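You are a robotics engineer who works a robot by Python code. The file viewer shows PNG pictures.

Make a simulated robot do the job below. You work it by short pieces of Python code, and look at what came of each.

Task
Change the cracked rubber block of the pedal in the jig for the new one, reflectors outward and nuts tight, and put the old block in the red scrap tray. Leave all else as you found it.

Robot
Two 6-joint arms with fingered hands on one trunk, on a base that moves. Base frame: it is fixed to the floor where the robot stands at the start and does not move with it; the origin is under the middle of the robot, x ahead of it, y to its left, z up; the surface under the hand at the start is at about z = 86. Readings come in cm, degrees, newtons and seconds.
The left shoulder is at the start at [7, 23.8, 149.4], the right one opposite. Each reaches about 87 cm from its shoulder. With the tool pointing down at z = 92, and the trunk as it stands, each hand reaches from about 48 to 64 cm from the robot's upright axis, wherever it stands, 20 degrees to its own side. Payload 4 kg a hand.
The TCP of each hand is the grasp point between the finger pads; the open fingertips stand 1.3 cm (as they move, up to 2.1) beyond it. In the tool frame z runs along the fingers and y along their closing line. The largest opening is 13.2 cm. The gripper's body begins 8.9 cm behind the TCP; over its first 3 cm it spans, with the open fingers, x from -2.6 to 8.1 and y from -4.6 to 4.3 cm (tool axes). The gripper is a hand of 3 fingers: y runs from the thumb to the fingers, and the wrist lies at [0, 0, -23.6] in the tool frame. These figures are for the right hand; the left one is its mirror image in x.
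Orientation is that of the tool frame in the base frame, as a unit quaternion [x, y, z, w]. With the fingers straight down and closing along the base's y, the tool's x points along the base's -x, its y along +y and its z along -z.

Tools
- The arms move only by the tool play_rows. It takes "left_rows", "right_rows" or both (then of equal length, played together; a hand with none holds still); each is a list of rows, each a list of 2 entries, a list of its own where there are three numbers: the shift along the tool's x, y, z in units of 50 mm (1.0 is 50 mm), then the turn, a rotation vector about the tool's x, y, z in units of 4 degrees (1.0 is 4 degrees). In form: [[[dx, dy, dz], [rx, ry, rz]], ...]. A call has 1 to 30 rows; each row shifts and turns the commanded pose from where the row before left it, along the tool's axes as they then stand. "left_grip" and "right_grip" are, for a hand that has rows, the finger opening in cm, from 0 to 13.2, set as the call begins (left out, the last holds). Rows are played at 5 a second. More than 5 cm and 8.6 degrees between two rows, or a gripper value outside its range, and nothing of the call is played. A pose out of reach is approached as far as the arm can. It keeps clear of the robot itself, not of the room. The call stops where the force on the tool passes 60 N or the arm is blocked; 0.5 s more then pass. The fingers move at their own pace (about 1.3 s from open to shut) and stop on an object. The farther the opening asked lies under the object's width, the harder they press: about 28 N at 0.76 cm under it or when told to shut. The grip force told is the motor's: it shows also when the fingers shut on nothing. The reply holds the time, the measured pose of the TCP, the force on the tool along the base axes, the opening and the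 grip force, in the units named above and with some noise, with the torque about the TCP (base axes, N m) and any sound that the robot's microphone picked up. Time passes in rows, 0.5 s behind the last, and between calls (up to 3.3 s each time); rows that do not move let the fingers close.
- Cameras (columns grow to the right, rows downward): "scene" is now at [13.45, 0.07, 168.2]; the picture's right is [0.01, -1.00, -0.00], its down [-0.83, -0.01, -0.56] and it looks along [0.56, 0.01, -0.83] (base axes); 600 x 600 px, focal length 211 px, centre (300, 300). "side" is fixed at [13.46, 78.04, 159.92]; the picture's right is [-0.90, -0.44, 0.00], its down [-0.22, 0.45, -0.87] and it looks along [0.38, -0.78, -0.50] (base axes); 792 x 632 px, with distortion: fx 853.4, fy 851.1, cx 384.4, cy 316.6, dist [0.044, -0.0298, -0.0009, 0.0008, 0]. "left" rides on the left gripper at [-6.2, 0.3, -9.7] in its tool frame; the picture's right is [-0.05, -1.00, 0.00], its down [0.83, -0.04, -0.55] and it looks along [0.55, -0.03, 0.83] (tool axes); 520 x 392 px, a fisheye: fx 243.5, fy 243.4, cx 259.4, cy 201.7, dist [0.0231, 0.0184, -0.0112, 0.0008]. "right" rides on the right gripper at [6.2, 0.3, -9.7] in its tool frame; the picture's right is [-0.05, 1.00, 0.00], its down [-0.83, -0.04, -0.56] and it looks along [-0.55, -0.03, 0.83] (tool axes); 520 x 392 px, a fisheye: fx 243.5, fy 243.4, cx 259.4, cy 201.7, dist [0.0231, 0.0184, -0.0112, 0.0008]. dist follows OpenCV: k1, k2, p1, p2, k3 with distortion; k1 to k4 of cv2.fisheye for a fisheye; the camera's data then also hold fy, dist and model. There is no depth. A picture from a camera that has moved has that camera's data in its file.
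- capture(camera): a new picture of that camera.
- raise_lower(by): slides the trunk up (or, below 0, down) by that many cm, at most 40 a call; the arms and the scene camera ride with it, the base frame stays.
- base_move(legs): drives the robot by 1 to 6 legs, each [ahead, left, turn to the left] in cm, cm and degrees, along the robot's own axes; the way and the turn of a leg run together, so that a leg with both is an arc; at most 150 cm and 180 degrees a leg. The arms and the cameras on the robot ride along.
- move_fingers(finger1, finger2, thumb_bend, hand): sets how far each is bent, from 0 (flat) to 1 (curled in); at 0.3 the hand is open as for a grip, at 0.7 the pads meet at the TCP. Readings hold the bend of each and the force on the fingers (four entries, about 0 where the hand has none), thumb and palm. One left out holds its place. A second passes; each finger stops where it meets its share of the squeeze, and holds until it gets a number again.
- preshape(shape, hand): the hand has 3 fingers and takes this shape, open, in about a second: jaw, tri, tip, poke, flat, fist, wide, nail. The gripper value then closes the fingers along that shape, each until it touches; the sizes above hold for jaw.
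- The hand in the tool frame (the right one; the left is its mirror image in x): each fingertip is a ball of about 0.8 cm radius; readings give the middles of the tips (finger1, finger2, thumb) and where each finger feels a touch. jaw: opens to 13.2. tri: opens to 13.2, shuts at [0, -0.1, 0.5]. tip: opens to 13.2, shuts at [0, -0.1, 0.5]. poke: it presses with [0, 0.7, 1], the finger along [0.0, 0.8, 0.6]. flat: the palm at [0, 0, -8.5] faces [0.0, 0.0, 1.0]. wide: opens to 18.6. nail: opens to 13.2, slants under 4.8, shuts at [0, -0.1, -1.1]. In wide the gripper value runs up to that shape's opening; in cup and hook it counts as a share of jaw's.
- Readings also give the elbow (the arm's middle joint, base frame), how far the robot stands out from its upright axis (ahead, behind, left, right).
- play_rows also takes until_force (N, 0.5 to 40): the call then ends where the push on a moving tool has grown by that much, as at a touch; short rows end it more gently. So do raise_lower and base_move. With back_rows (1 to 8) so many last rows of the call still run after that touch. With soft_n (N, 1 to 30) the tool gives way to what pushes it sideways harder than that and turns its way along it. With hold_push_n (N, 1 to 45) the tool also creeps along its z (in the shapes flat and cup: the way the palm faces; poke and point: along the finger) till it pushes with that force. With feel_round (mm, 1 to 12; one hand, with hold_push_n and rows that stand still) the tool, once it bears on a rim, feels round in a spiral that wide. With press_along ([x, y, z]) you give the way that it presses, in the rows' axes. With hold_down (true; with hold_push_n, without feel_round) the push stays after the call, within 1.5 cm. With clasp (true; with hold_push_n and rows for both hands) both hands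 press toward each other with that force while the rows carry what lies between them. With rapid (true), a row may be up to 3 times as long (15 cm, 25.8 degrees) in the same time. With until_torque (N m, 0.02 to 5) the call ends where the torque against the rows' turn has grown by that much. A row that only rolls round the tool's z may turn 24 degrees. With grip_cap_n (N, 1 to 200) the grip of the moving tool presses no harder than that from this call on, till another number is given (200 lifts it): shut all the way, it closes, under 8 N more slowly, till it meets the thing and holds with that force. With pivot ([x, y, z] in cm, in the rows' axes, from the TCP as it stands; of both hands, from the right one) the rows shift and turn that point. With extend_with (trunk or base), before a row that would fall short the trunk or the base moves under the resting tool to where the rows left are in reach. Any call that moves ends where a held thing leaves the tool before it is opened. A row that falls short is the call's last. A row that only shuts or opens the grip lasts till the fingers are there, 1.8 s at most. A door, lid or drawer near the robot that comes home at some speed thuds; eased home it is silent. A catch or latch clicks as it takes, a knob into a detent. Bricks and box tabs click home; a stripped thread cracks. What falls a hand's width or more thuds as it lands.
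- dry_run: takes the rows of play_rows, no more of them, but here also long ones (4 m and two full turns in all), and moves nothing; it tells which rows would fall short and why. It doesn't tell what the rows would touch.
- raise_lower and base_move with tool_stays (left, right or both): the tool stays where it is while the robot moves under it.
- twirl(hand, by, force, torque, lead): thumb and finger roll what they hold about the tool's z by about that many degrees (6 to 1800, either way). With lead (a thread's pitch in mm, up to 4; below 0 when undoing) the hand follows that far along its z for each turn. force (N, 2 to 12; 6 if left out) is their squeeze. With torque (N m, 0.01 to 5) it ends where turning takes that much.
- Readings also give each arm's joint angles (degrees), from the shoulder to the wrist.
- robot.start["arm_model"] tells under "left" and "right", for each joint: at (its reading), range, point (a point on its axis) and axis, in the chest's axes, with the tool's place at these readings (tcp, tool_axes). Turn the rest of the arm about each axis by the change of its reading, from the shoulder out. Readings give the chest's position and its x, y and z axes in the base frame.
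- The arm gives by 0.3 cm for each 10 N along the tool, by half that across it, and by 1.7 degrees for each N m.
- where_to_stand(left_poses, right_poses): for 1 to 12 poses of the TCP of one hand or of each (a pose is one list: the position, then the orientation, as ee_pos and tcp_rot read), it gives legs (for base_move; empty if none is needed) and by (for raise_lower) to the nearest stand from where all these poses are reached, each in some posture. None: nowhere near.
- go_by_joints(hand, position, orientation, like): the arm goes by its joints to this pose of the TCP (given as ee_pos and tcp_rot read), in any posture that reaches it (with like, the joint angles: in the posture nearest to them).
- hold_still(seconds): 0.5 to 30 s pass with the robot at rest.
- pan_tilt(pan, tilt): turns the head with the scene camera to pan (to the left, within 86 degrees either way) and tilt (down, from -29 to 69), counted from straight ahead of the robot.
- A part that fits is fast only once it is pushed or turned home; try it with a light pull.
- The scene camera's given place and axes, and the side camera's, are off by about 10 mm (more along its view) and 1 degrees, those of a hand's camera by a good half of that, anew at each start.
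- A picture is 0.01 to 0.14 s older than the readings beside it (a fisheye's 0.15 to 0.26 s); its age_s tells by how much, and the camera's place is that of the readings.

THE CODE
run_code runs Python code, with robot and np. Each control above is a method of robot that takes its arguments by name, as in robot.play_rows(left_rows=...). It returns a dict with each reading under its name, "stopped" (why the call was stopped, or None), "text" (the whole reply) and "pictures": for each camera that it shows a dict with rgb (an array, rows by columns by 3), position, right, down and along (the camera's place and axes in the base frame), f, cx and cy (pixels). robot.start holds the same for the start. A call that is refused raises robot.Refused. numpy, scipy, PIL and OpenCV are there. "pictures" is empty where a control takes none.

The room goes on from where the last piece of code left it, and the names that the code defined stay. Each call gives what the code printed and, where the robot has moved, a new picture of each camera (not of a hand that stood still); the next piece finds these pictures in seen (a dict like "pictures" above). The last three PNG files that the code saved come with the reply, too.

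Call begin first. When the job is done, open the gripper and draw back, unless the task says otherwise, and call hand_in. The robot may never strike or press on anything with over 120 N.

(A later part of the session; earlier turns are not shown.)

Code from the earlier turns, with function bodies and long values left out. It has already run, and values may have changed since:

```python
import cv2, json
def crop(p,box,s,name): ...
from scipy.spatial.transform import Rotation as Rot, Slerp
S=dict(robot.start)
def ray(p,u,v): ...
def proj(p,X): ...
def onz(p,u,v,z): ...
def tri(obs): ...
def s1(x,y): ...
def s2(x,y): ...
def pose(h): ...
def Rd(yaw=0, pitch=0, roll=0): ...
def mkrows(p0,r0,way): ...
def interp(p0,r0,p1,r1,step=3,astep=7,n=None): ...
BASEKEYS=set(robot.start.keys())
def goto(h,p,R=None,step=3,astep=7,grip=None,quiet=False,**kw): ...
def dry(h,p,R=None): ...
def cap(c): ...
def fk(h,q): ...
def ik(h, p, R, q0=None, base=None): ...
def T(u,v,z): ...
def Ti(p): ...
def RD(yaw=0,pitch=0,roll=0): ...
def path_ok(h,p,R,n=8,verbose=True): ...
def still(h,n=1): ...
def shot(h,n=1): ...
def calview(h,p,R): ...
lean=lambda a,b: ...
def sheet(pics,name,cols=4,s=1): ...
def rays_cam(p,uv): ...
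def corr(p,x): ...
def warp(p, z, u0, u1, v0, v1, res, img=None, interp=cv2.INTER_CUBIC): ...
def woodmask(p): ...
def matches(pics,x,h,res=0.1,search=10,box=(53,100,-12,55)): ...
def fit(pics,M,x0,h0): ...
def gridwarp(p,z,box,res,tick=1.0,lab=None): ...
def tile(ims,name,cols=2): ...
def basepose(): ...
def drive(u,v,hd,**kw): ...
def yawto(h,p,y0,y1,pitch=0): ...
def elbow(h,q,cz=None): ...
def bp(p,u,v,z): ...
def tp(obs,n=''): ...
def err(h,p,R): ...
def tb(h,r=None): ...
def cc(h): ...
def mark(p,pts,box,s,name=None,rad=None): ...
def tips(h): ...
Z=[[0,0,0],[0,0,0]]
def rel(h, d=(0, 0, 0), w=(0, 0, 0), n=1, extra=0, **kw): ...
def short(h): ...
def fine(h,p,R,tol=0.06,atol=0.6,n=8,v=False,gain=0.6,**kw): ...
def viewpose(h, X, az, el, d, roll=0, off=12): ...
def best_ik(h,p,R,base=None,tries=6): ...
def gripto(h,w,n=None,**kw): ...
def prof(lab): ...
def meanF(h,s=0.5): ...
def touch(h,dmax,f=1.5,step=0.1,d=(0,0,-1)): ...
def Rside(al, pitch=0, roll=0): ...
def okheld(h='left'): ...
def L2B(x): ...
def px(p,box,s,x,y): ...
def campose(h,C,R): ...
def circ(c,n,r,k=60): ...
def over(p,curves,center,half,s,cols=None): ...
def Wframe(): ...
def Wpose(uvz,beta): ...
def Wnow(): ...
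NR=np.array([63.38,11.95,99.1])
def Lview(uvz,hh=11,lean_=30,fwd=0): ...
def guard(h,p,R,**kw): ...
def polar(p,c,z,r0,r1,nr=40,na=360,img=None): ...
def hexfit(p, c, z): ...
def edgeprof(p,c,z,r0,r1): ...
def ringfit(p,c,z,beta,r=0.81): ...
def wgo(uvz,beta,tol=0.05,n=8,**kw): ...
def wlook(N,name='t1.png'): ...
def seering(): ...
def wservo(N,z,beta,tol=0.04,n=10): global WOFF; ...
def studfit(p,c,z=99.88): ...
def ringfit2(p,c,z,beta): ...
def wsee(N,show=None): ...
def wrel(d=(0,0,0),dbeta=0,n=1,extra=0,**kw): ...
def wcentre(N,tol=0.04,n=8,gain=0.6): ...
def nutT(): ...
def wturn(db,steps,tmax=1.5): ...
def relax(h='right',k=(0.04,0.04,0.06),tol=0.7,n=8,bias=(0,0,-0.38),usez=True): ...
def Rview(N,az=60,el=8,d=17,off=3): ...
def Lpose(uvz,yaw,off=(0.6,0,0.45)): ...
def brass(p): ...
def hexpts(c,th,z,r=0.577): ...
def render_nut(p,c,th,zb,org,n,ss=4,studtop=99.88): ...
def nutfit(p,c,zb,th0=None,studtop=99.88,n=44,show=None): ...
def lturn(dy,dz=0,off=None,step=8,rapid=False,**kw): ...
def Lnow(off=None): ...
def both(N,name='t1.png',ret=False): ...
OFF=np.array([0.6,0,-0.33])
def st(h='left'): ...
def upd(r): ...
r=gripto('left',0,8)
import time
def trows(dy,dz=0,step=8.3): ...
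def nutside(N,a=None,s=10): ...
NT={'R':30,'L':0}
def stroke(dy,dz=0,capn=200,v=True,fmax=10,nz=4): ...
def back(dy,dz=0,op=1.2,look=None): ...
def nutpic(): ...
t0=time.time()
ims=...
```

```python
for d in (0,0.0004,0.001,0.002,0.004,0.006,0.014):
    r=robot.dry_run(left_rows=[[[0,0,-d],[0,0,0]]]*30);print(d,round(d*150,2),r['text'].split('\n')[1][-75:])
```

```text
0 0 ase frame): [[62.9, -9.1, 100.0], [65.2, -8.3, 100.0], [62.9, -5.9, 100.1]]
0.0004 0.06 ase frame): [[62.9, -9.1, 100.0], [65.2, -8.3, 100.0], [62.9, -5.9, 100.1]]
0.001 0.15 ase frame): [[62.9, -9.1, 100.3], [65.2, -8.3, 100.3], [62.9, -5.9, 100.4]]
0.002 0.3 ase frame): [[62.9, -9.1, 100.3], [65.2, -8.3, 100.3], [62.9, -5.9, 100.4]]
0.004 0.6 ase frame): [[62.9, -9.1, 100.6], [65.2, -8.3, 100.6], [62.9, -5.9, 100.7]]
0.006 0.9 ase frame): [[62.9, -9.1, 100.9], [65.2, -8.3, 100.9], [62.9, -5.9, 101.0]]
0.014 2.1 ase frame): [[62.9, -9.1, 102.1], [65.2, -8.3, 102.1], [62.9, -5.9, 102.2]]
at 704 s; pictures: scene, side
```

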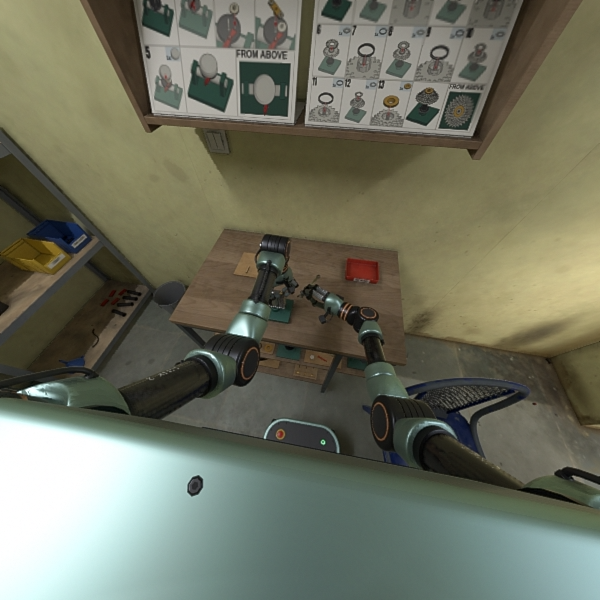

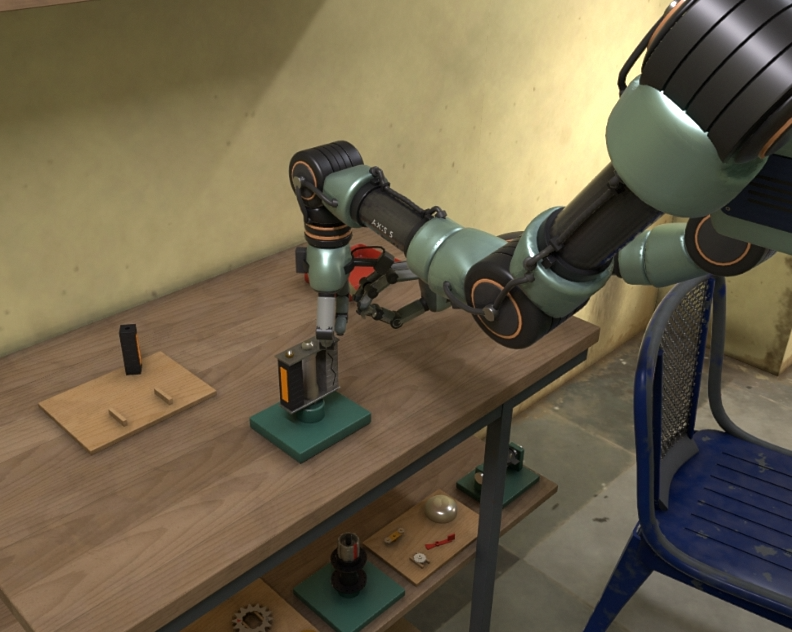

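```python
def mkrows(p0,r0,way):
    rows=[];p0=np.array(p0,float)
    for p1,r1 in way:
        d=np.round(r0.inv().apply(np.array(p1)-p0),2)
        w=np.round(np.degrees((r0.inv()*r1).as_rotvec()),1)
        rows.append([[float(x) for x in d/5],[float(x) for x in w/4]]);p0=p0+r0.apply(d);r0=r0*Rot.from_rotvec(np.radians(w))
    return rows
def trows(dy,dz=0,step=8.3):
    n=int(np.ceil(abs(dy)/step));a=np.diff(np.round(np.linspace(0,dy,n+1),1));b=np.diff(np.round(np.linspace(0,dz,n+1),2))
    return [[[0,0,float(-z/5)],[0,0,float(-y/4)]] for y,z in zip(a,b)]
def lturn(dy,dz=0,off=None,step=8,**kw):
    off=OFF if off is None else np.array(off);rows=trows(dy,dz,step)
    for i in range(0,len(rows),30):
        r=upd(robot.play_rows(left_rows=rows[i:i+30],pivot=[float(x) for x in off],**kw))
        if r['stopped'] or 'out of reach' in r['text']:tb('left',r);break
    return r
lturn(45)
gripto('left',1.1,3)
r=touch('left',0.6,1.5,0.05);st()
rel('left',(0,0,0.05),n=1)
ims=[nutside(NR),nutpic()]
r=gripto('left',0,9,grip_cap_n=5);st();print(S['left_fingertips'])
ims+=[nutside(NR),nutpic()]
r=rel('left',(0,0,0.25),n=4,extra=2);st()
ims+=[nutside(NR),nutpic()]
tile(ims,'t1.png',4)
```

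```text
touch [63.27 11.25 98.76] F [0.41 0.5  1.49] stopped in row 5 (left hand): the force on the tool changed by as much as was asked; the commanded pose now lies on the row's line, as far along as the tool got
   yaw -95.2 z 98.79 w 1.17 g 0.0 ff [0.1 1.7 0.1] F [-0.02  0.41  2.  ] Tz -0.02 touch [None, [1.11, 1.41, -0.3], None]
   yaw -95.2 z 98.8 w 0.35 g 2.8 ff [0.  2.8 1.8] F [ 0.37 -0.2   1.  ] Tz 0.0 touch [None, [0.96, 0.63, -0.84], [0.38, -0.54, -1.03]]
[[-1.2, 0.65, -1.21], [1.2, 1.0, -1.13], [0.02, -1.04, -1.29]]
   yaw -95.2 z 98.93 w 0.32 g 3.0 ff [0.1 2.1 2. ] F [ 0.53 -0.36 -0.3 ] Tz -0.01 touch [None, [0.87, 0.5, -1.03], [0.38, -0.54, -1.11]]
at 712 s; pictures: scene, left, side, t1.png
```

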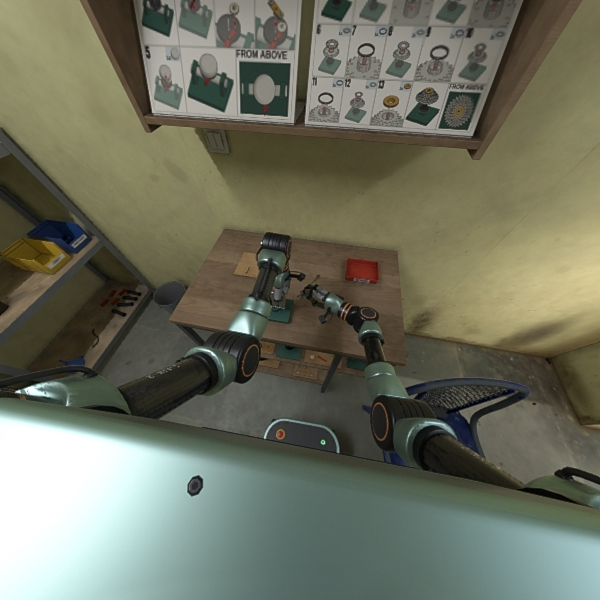

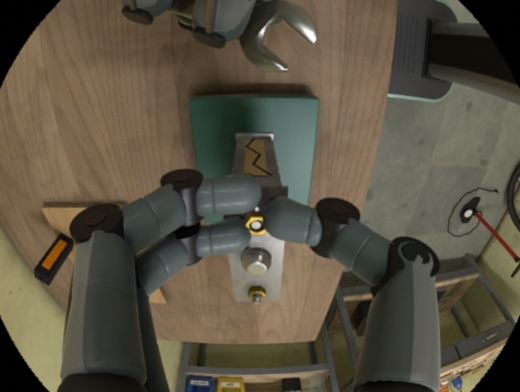

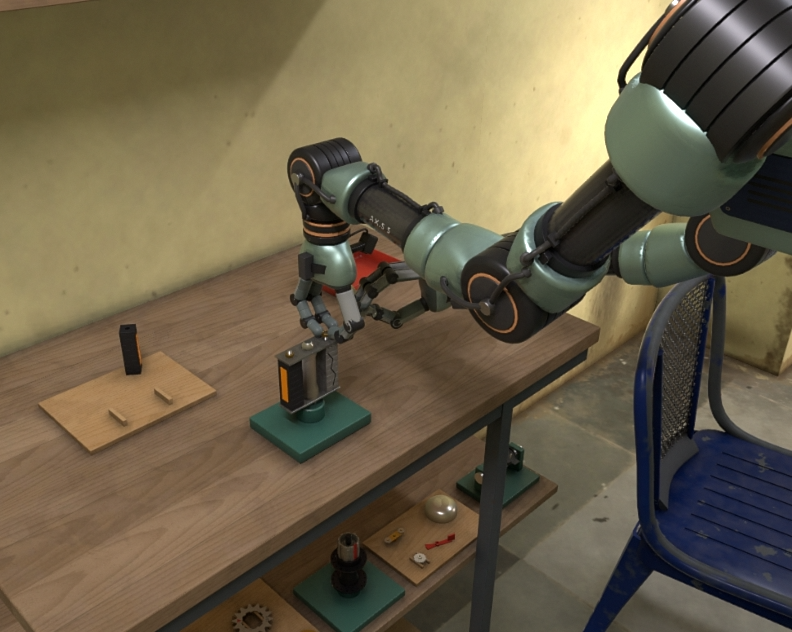

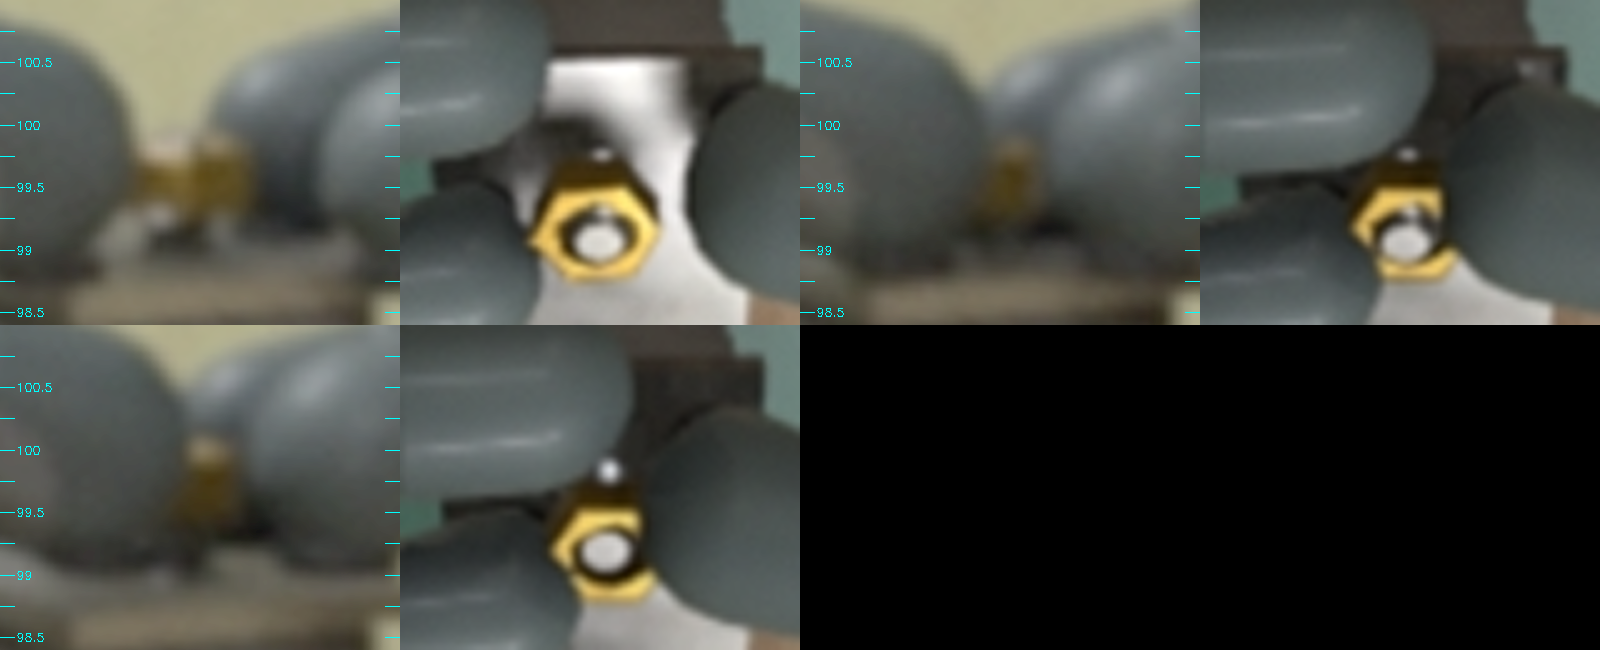

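```python
r=rel('left',(0,0,0.15),n=2);st()
ims=[nutside(NR),nutpic()]
upd(robot.hold_still(seconds=25));st()
ims+=[nutside(NR),nutpic()]
tile(ims,'t1.png',4)
```

```text
yaw -95.2 z 99.16 w 0.32 g 3.4 ff [0.  2.1 2. ] F [ 0.32 -0.01  0.5 ] Tz -0.03 touch [None, [0.78, 0.32, -1.02], [0.44, -0.48, -1.13]]
   yaw -95.2 z 99.15 w 0.0 g 4.9 ff [0.  5.3 5.6] F [ 0.84 -0.37 -1.  ] Tz -0.01 touch [None, [0.76, 0.38, -0.7], [0.36, -0.37, -0.62]]
at 738 s; pictures: scene, left, side, t1.png
```

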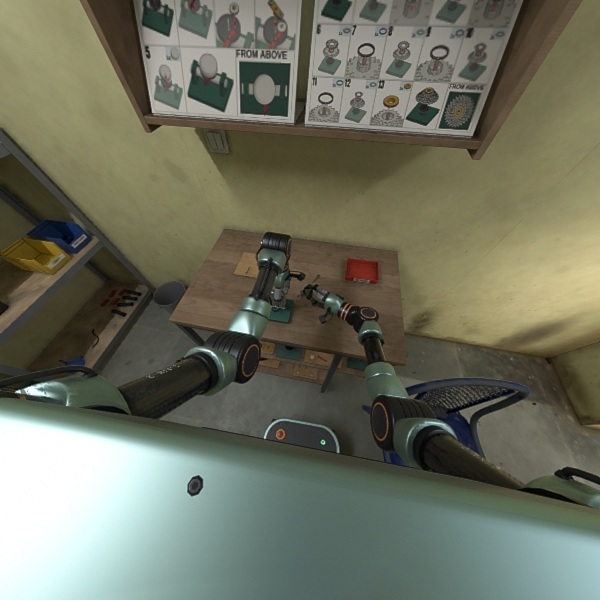

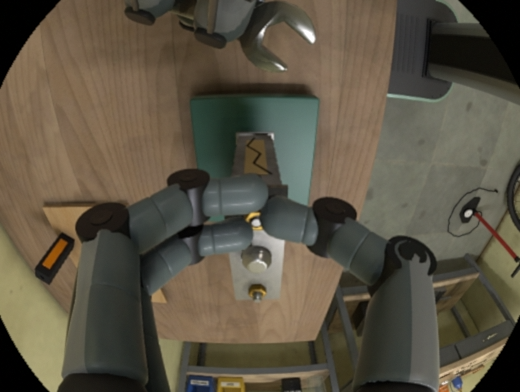

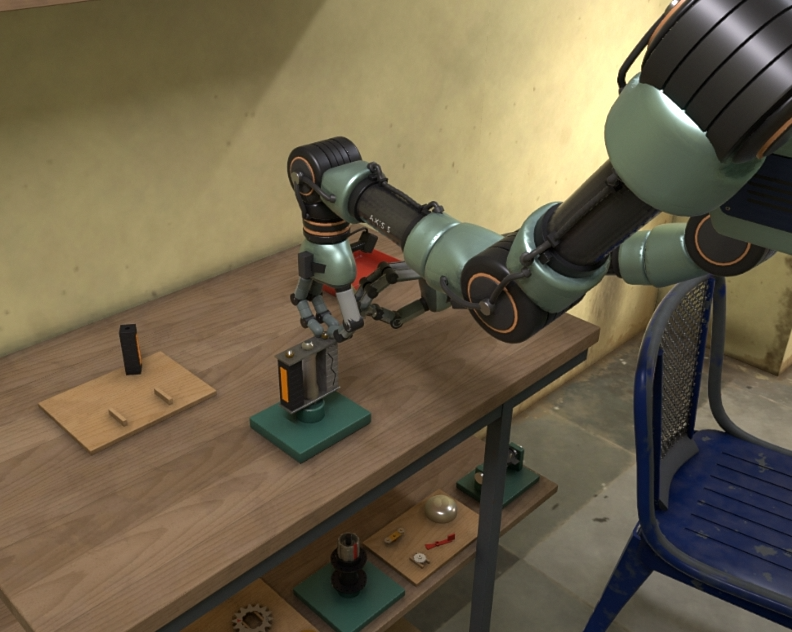

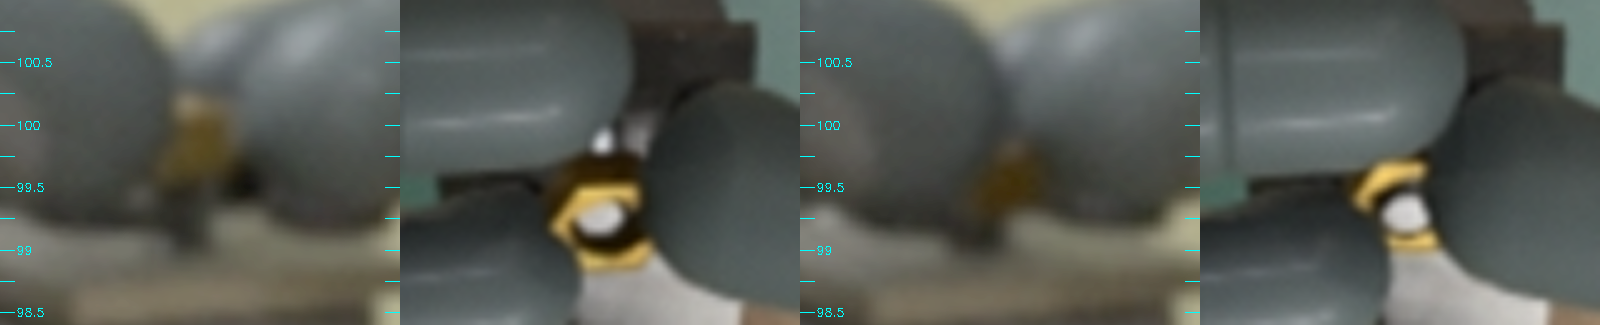

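```python
gripto('left',1.1,4)
rel('left',(0,0,0.25),n=2);st()
ims=[nutside(NR),nutpic()]
r=gripto('left',0,9,grip_cap_n=6);st();print(S['left_fingertips'])
ims+=[nutside(NR),nutpic()]
r=rel('left',(0,0,0.3),n=4,extra=2);st()
ims+=[nutside(NR),nutpic()]
upd(robot.hold_still(seconds=25));st()
ims+=[nutside(NR),nutpic()]
tile(ims,'t1.png',4)
```

```text
yaw -95.2 z 99.4 w 1.1 g 0.1 ff [0.1 0.1 0. ] F [-0.32  0.01  0.7 ] Tz 0.03 touch None
   yaw -95.2 z 99.42 w 0.2 g 6.4 ff [0.1 4.1 4.7] F [-1.71 -0.21 -0.5 ] Tz -0.04 touch [None, [0.76, 0.61, -0.24], [0.54, -0.5, -0.34]]
[[-1.15, 0.45, -1.15], [1.19, 1.09, -1.0], [0.04, -1.05, -1.19]]
   yaw -95.2 z 99.68 w 0.12 g 6.6 ff [0.  4.9 3.6] F [ 1.34  0.41 -1.7 ] Tz 0.0 touch [None, [0.7, 0.53, -0.11], [0.46, -0.51, -0.21]]
   yaw -95.2 z 99.68 w 0.0 g 5.5 ff [0. 0. 0.] F [0.42 0.34 0.3 ] Tz 0.01 touch None
at 770 s; pictures: scene, left, side, t1.png
```

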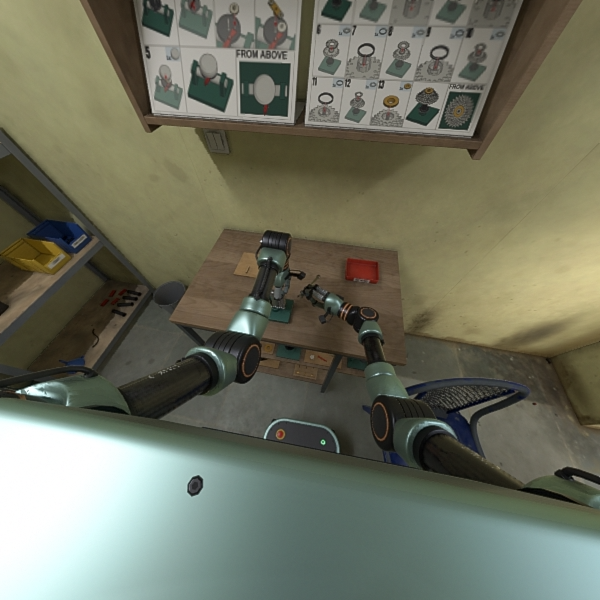

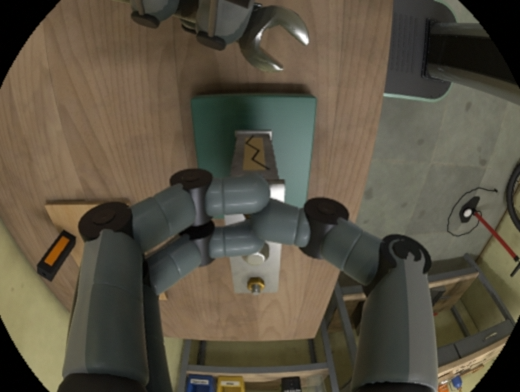

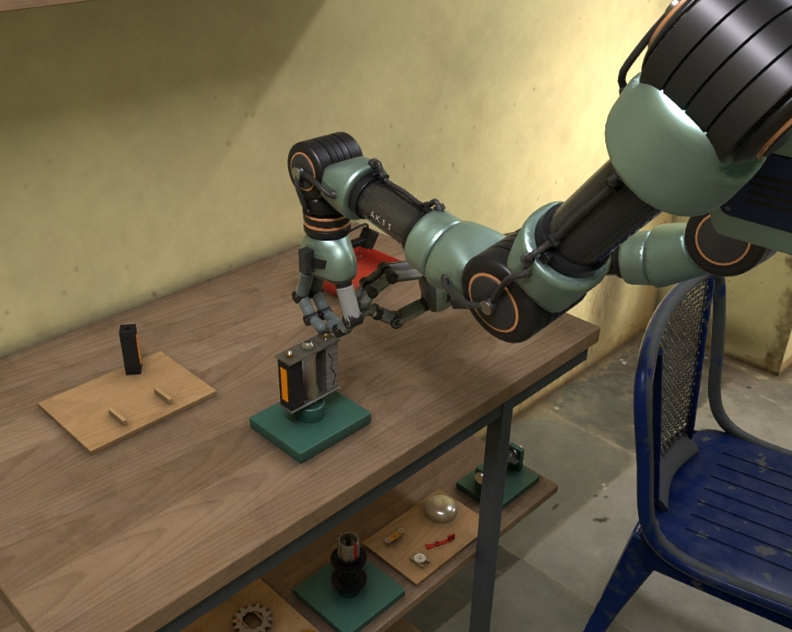

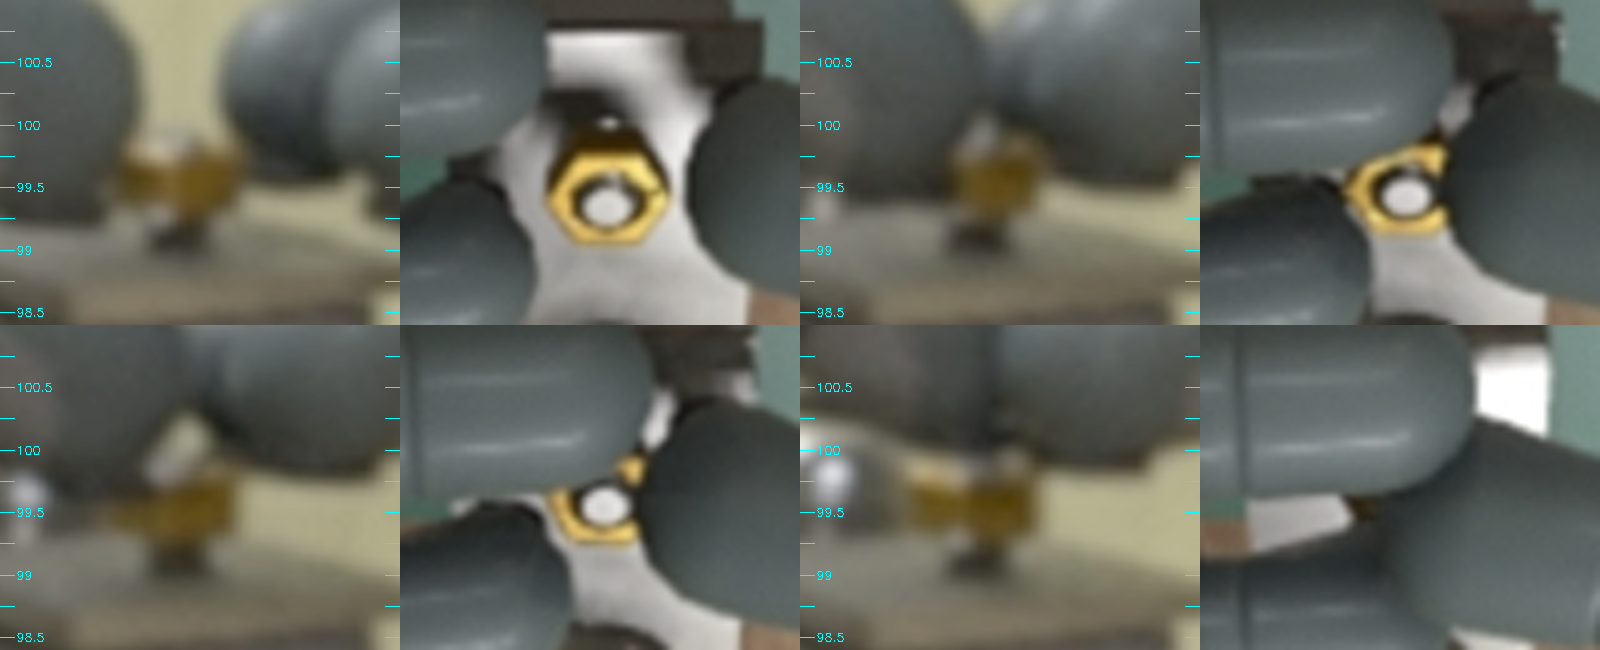

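```python
gripto('left',1.1,4)
lturn(-55);rel('left',(0,0,-0.35),n=2);st()
ims=[nutside(NR),nutpic()]
stroke(60,0.03,capn=8,nz=7)
r=rel('left',(0,0,0.3),n=4,extra=2);st()
ims+=[nutside(NR),nutpic()]
upd(robot.hold_still(seconds=10));st()
ims+=[nutside(NR),nutpic()]
upd(robot.hold_still(seconds=15));st()
ims+=[nutside(NR),nutpic()]
tile(ims,'t1.png',4)
```

```text
yaw -150.1 z 99.55 w 0.95 g 0.0 ff [0. 0. 0.] F [ 0.18  0.79 -0.3 ] Tz -0.01 touch None
   yaw -89.7 z 99.44 w 0.03 g 7.8 ff [0.  4.5 7.5] F [-3.33  2.01  1.5 ] Tz 0.01 touch [None, [0.72, 0.59, -0.18], [0.5, -0.54, -0.3]]
   yaw -90.0 z 99.77 w 0.02 g 8.2 ff [0.  0.1 0. ] F [-0.29 -0.4   0.5 ] Tz 0.01 touch None
   yaw -90.0 z 99.75 w 0.02 g 8.3 ff [0. 0. 0.] F [-0.08  0.6   0.7 ] Tz 0.0 touch None
   yaw -90.0 z 99.75 w 0.02 g 7.9 ff [0.  0.1 0. ] F [-0.29 -0.4   0.9 ] Tz 0.01 touch None
at 804 s; pictures: scene, left, side, t1.png
```

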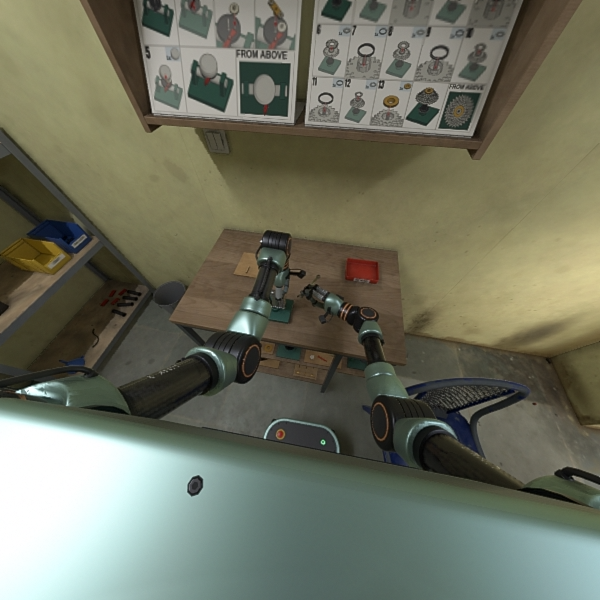

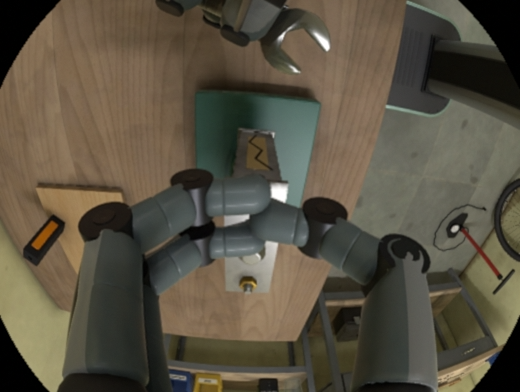

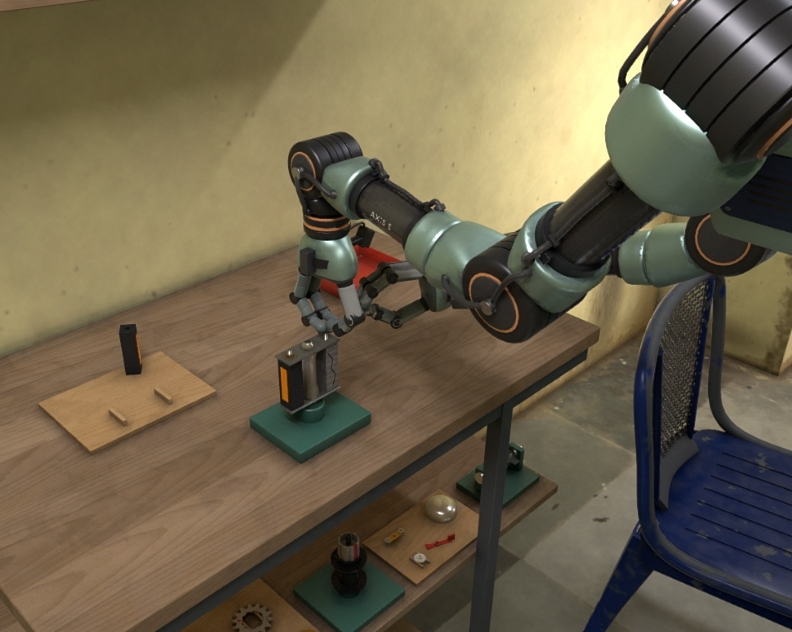

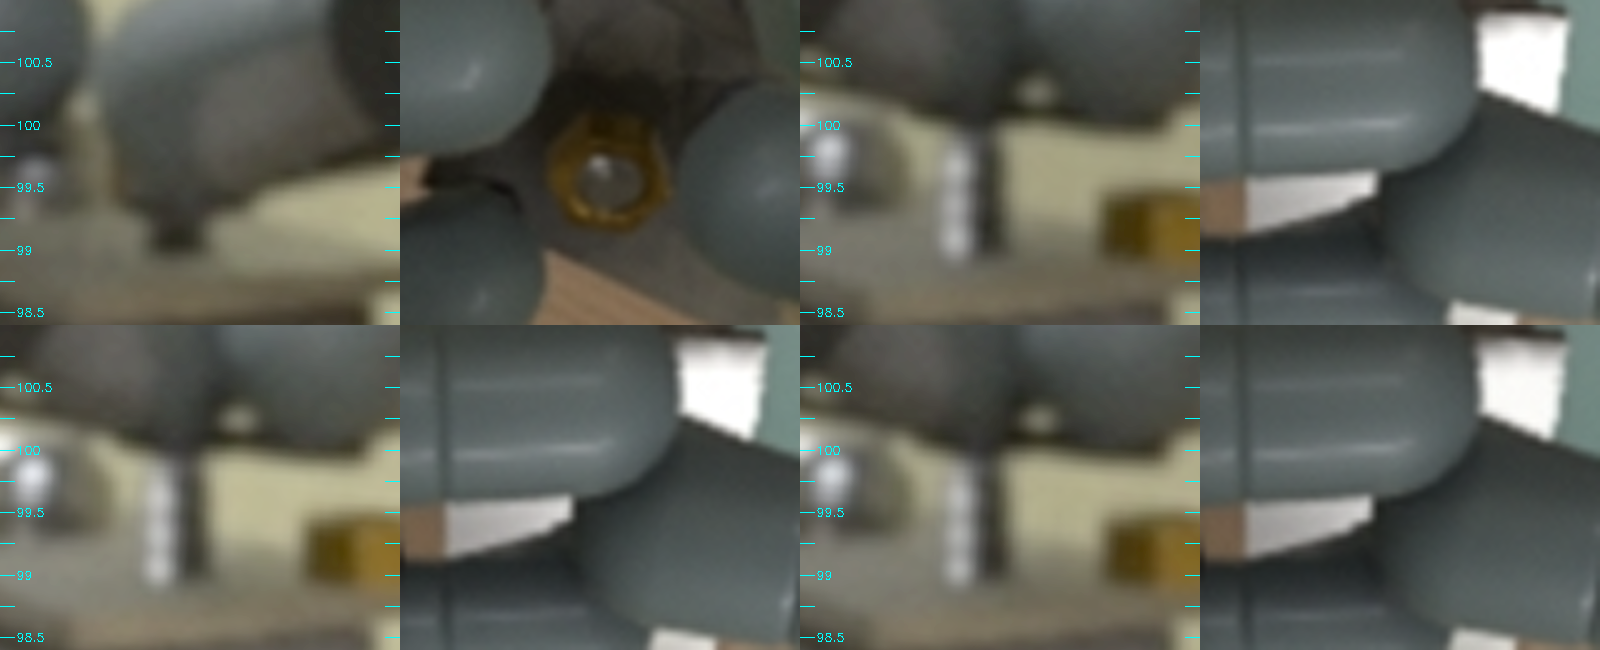

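```python
rel('left',(0,0,1.5),n=4)
gripto('left',2.5,4)
upd(robot.hold_still(seconds=.5));a=cc('right');b=cc('left')
tile([gridwarp(b,99.12,(61.5,66,9.5,14),0.008,0.5),np.ascontiguousarray(np.rot90(over(a,[],T(NR[0],NR[1],99.9),46,6)))],'t1.png',2)
```

```text
at 808 s; pictures: scene, left, side, t1.png
```

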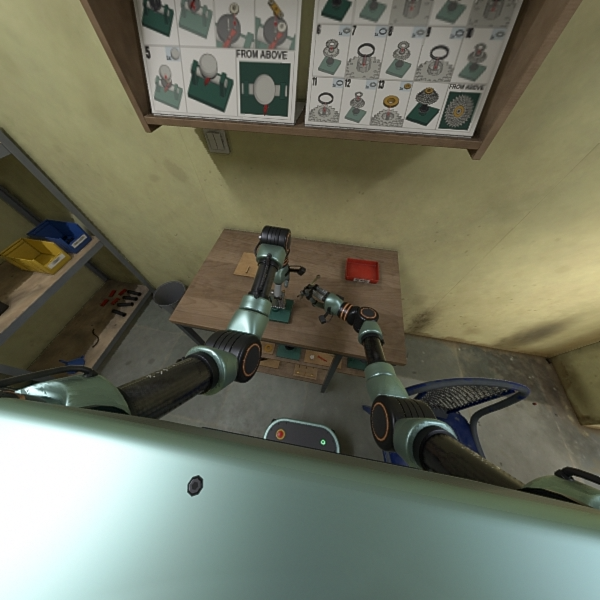

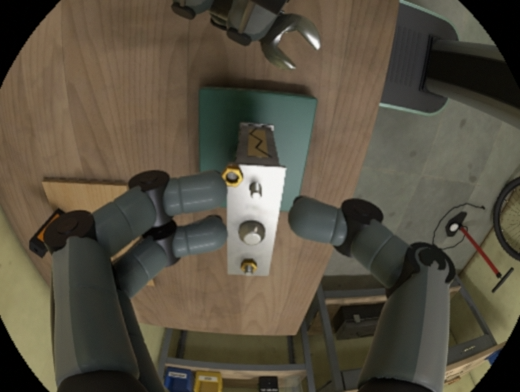

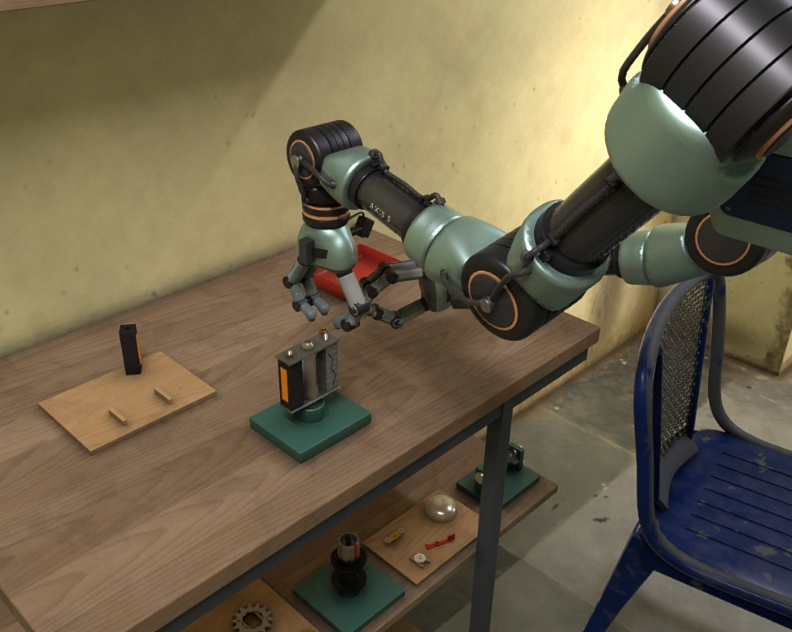

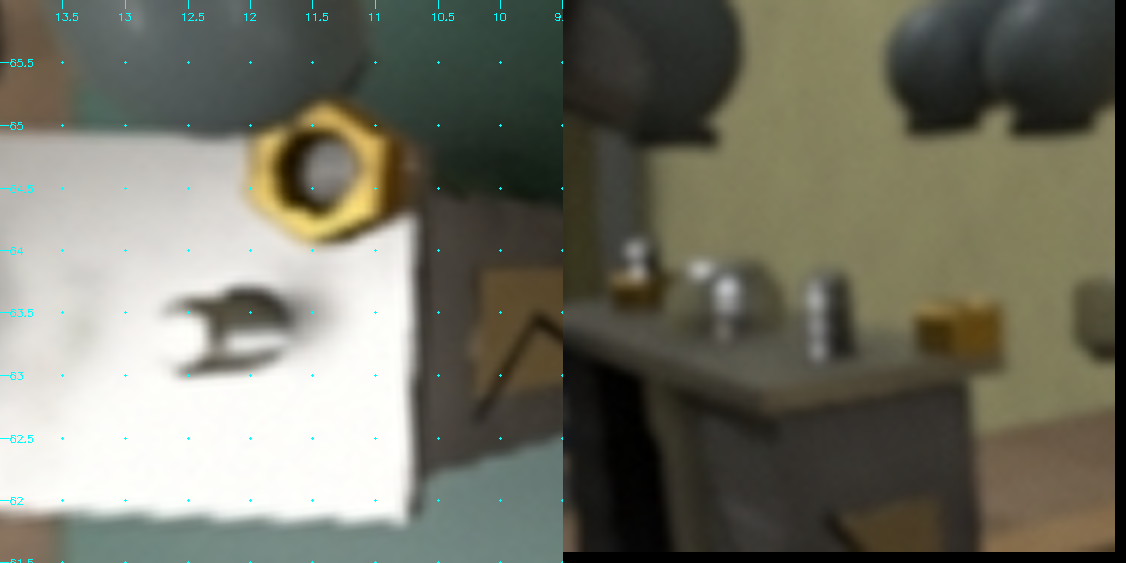

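```python
def toolcam(h='left'):
    c=cc(h);p,R=pose(h);q=dict(c);Ri=R.inv()
    q['position']=Ri.apply(c['position']-p)
    for k in('right','down','along'):q[k]=Ri.apply(c[k])
    return q
TC=toolcam();print(TC['position'],TC['along'])
print('attempt2',onz(TC,256.1,219.5,-0.57),'pad grip',onz(TC,255.6,224.6,-1.1))
# thumb ball: circle fit in the present picture
b=cc('left');mark(b,tips('left'),(170,150,340,270),6,'t2.png',0.75)
print(S['left_fingertips'])
c,th,e=nutfit(b,(64.58,11.35),98.88,th0=-4,studtop=99.0);print(c,th,e)
NUT=np.array([64.58,11.35])
OFFN=np.array([0.62,0.08,-0.33])
p,R=Lpose((NUT[0],NUT[1],100.55),-78,OFFN);guard('left',p,R,step=0.5,grip=1.3)
upd(robot.hold_still(seconds=.6));b=cc('left');a=cc('right')
tile([gridwarp(b,99.36,(63,66,10,13),0.006,0.5),mark(b,[],(215,150,295,233),6),nutside(NUT,a)],'t1.png',3)
```

```text
[-6.    0.25 -9.24] [ 0.55 -0.05  0.83]
attempt2 [ 0.73 -0.18 -0.57] pad grip [ 0.6  -0.15 -1.1 ]
[[-1.19, 2.03, -1.09], [1.19, 2.14, -1.09], [-0.06, -2.21, -1.24]]
[64.62 11.26] 12.001369934424197 57.1
left t 809.1 uvz [ 64.52  10.63 100.21] ypr [-77.94  -0.01   0.32] F [0.45 0.24 0.  ] T [-0.01  0.04  0.01] w 1.26 g 0.1 ff [0.0, 0.0, 0.0, 0.0, 0.0, 0.0]
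  >> right_touch: [[1.2, 0.25, 0.41], [-1.19, 0.09, 0.44], [0.04, -0.16, 0.25]]
Traceback (most recent call last):
  File "code68", line 17, in <module>
    tile([gridwarp(b,99.36,(63,66,10,13),0.006,0.5),mark(b,[],(215,150,295,233),6),nutside(NUT,a)],'t1.png',3)
                                                                                   ~~~~~~~^^^^^^^
  File "code60", line 19, in nutside
    zs=np.arange(98.5,100.6,0.5);d=T(*N)-a['position'];d[2]=0;e=np.cross(d/np.linalg.norm(d),[0,0,1])
                                   ~^^^^
TypeError: T() missing 1 required positional argument: 'z'
at 810 s; pictures: scene, left, side, t2.png
```

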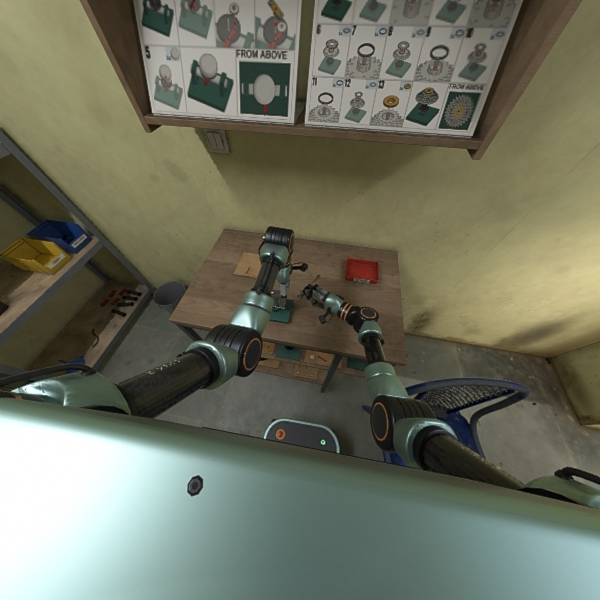

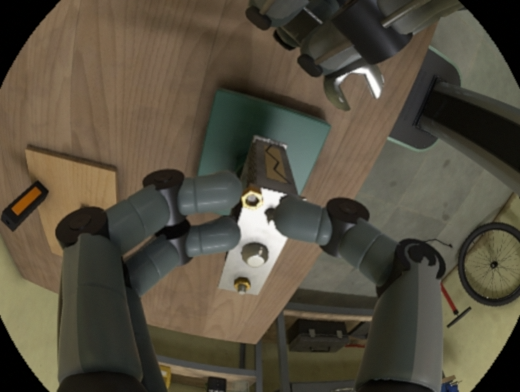

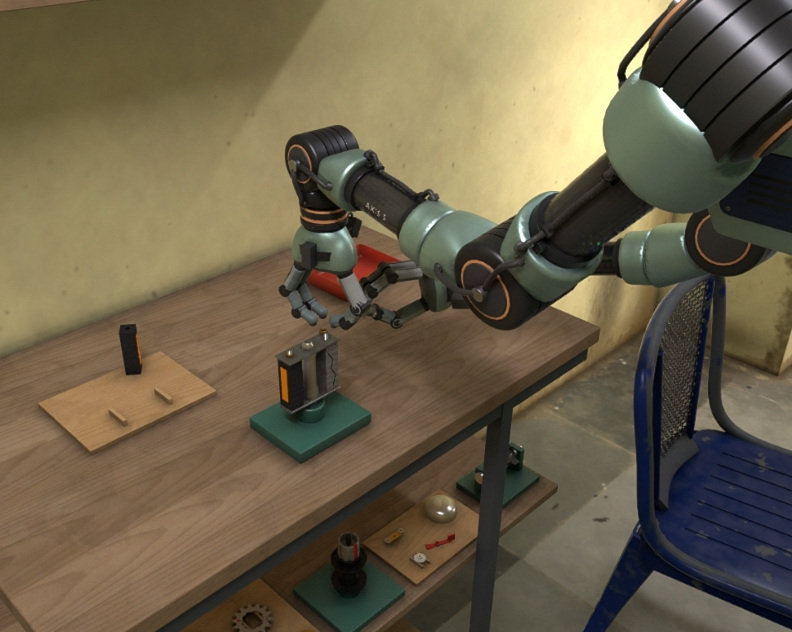

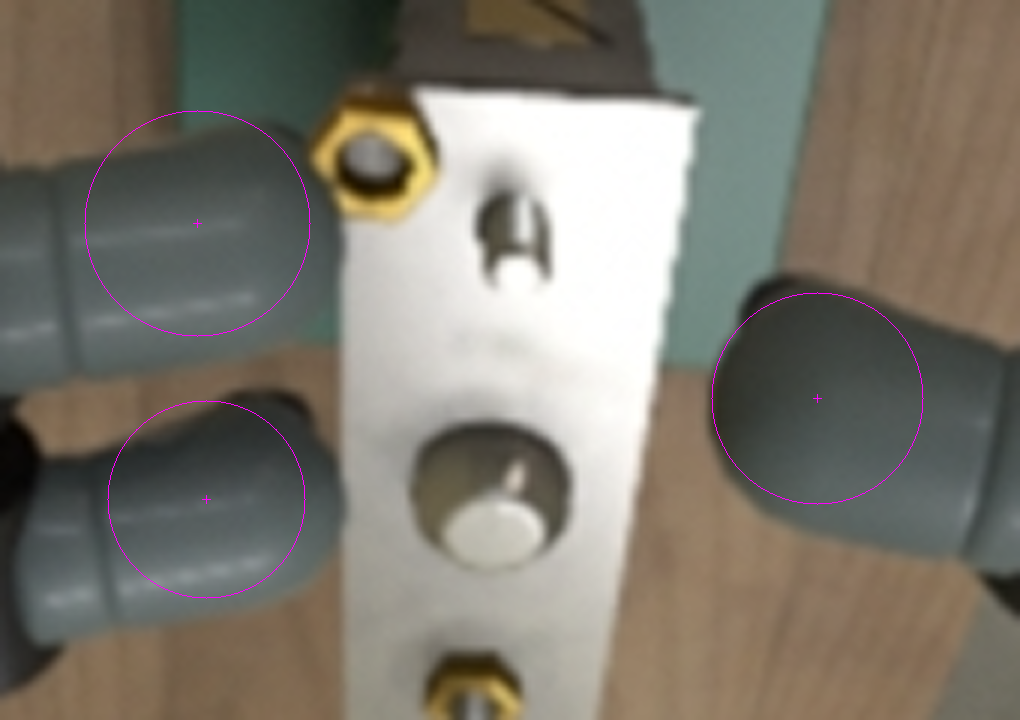

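```python
PINCH=np.array([0.65,-0.17])
def toolwarp(zt,b=None,half=1.3,res=0.0065,mark_=None,phase=14,cen=None,gam=0.8):
    b=b or cap('left');cen=PINCH if cen is None else cen
    xs=np.arange(cen[0]-half,cen[0]+half,res);ys=np.arange(cen[1]+half,cen[1]-half,-res)
    X=np.stack([np.repeat(xs,len(ys)),np.tile(ys,len(xs)),np.full(len(xs)*len(ys),zt)],1)
    uv=proj(TC,X).reshape(len(xs),len(ys),2).astype(np.float32)
    w=cv2.remap(np.asarray(b['rgb']).astype(np.uint8),uv[...,0],uv[...,1],cv2.INTER_CUBIC)
    w=np.clip((w/255.)**gam*255,0,255).astype(np.uint8)
    c=half/res
    for k in np.arange(-1,1.01,0.25):
        for l in np.arange(-1,1.01,0.25):cv2.circle(w,(int(c+k/res),int(c+l/res)),1,(0,255,255),-1)
    if phase is not None:
        a=np.radians(90-phase+30+60*np.arange(6));q=np.stack([c-0.577*np.sin(a)/res,c+0.577*np.cos(a)/res],1)
        cv2.polylines(w,[np.round(q).astype(np.int32)],True,(255,0,255),1)
    return w
def nutside(N,a=None,z0=98.4,z1=101.0):
    a=a or cc('right')
    d=T(N[0],N[1],0)-a['position'];d[2]=0;e=np.cross(d/np.linalg.norm(d),[0,0,1])
    res=0.0065;hs=np.arange(-1.3,1.3,res);zz=np.arange(z1,z0,-res)
    X=T(N[0],N[1],0)+hs[None,:,None]*e+zz[:,None,None]*np.array([0,0,1])
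    uv=proj(a,X.reshape(-1,3)).reshape(len(zz),len(hs),2).astype(np.float32)
    w=cv2.remap(np.asarray(a['rgb']).astype(np.uint8),uv[...,0],uv[...,1],cv2.INTER_CUBIC)
    w=np.clip((w/255.)**0.7*255*1.15,0,255).astype(np.uint8)
    for z in np.arange(np.ceil(z0*4)/4,z1,0.25):
        y=int((z1-z)/res);cv2.line(w,(0,y),(14,y),(0,255,255),1);cv2.line(w,(385,y),(400,y),(0,255,255),1)
        if z%0.5==0:cv2.putText(w,'%g'%z,(16,y+4),0,.4,(0,255,255))
    return w
def trel(h,d,n=1,extra=0,**kw):
    p,R=pose(h);return rel(h,Ti(R.apply(d)),n=n,extra=extra,**kw)
zt=short('left')[2]-(99.07+0.48);print(zt)
tile([toolwarp(zt),nutside(NUT)],'t1.png',2)
```

```text
0.6500000000000057
at 810 s; pictures: t1.png
```

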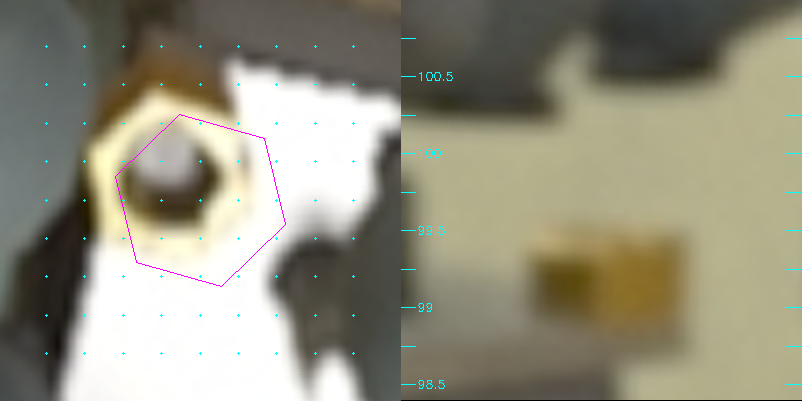

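```python
trel('left',(-0.16,0.14,0.5),n=3,left_grip=1.6,extra=1)
upd(robot.hold_still(seconds=.5))
ims=[toolwarp(short('left')[2]-99.55),nutside(NUT)]
r=touch('left',1.2,1.5,0.06);st()
ims+=[toolwarp(-0.30-0.48),nutside(NUT)]
tile(ims,'t1.png',4)
```

```text
touch [64.61 10.56 98.83] F [-0.19 -0.1   0.81] stopped in row 19 (left hand): the force on the tool changed by as much as was asked; the commanded pose now lies on the row's line, as far along as the tool got
   yaw -77.9 z 98.82 w 1.47 g 0.1 ff [0.  0.  0.7] F [0.57 1.22 0.4 ] Tz -0.02 touch [None, None, [0.47, -1.12, -0.38]]
at 816 s; pictures: scene, left, side, t1.png
```

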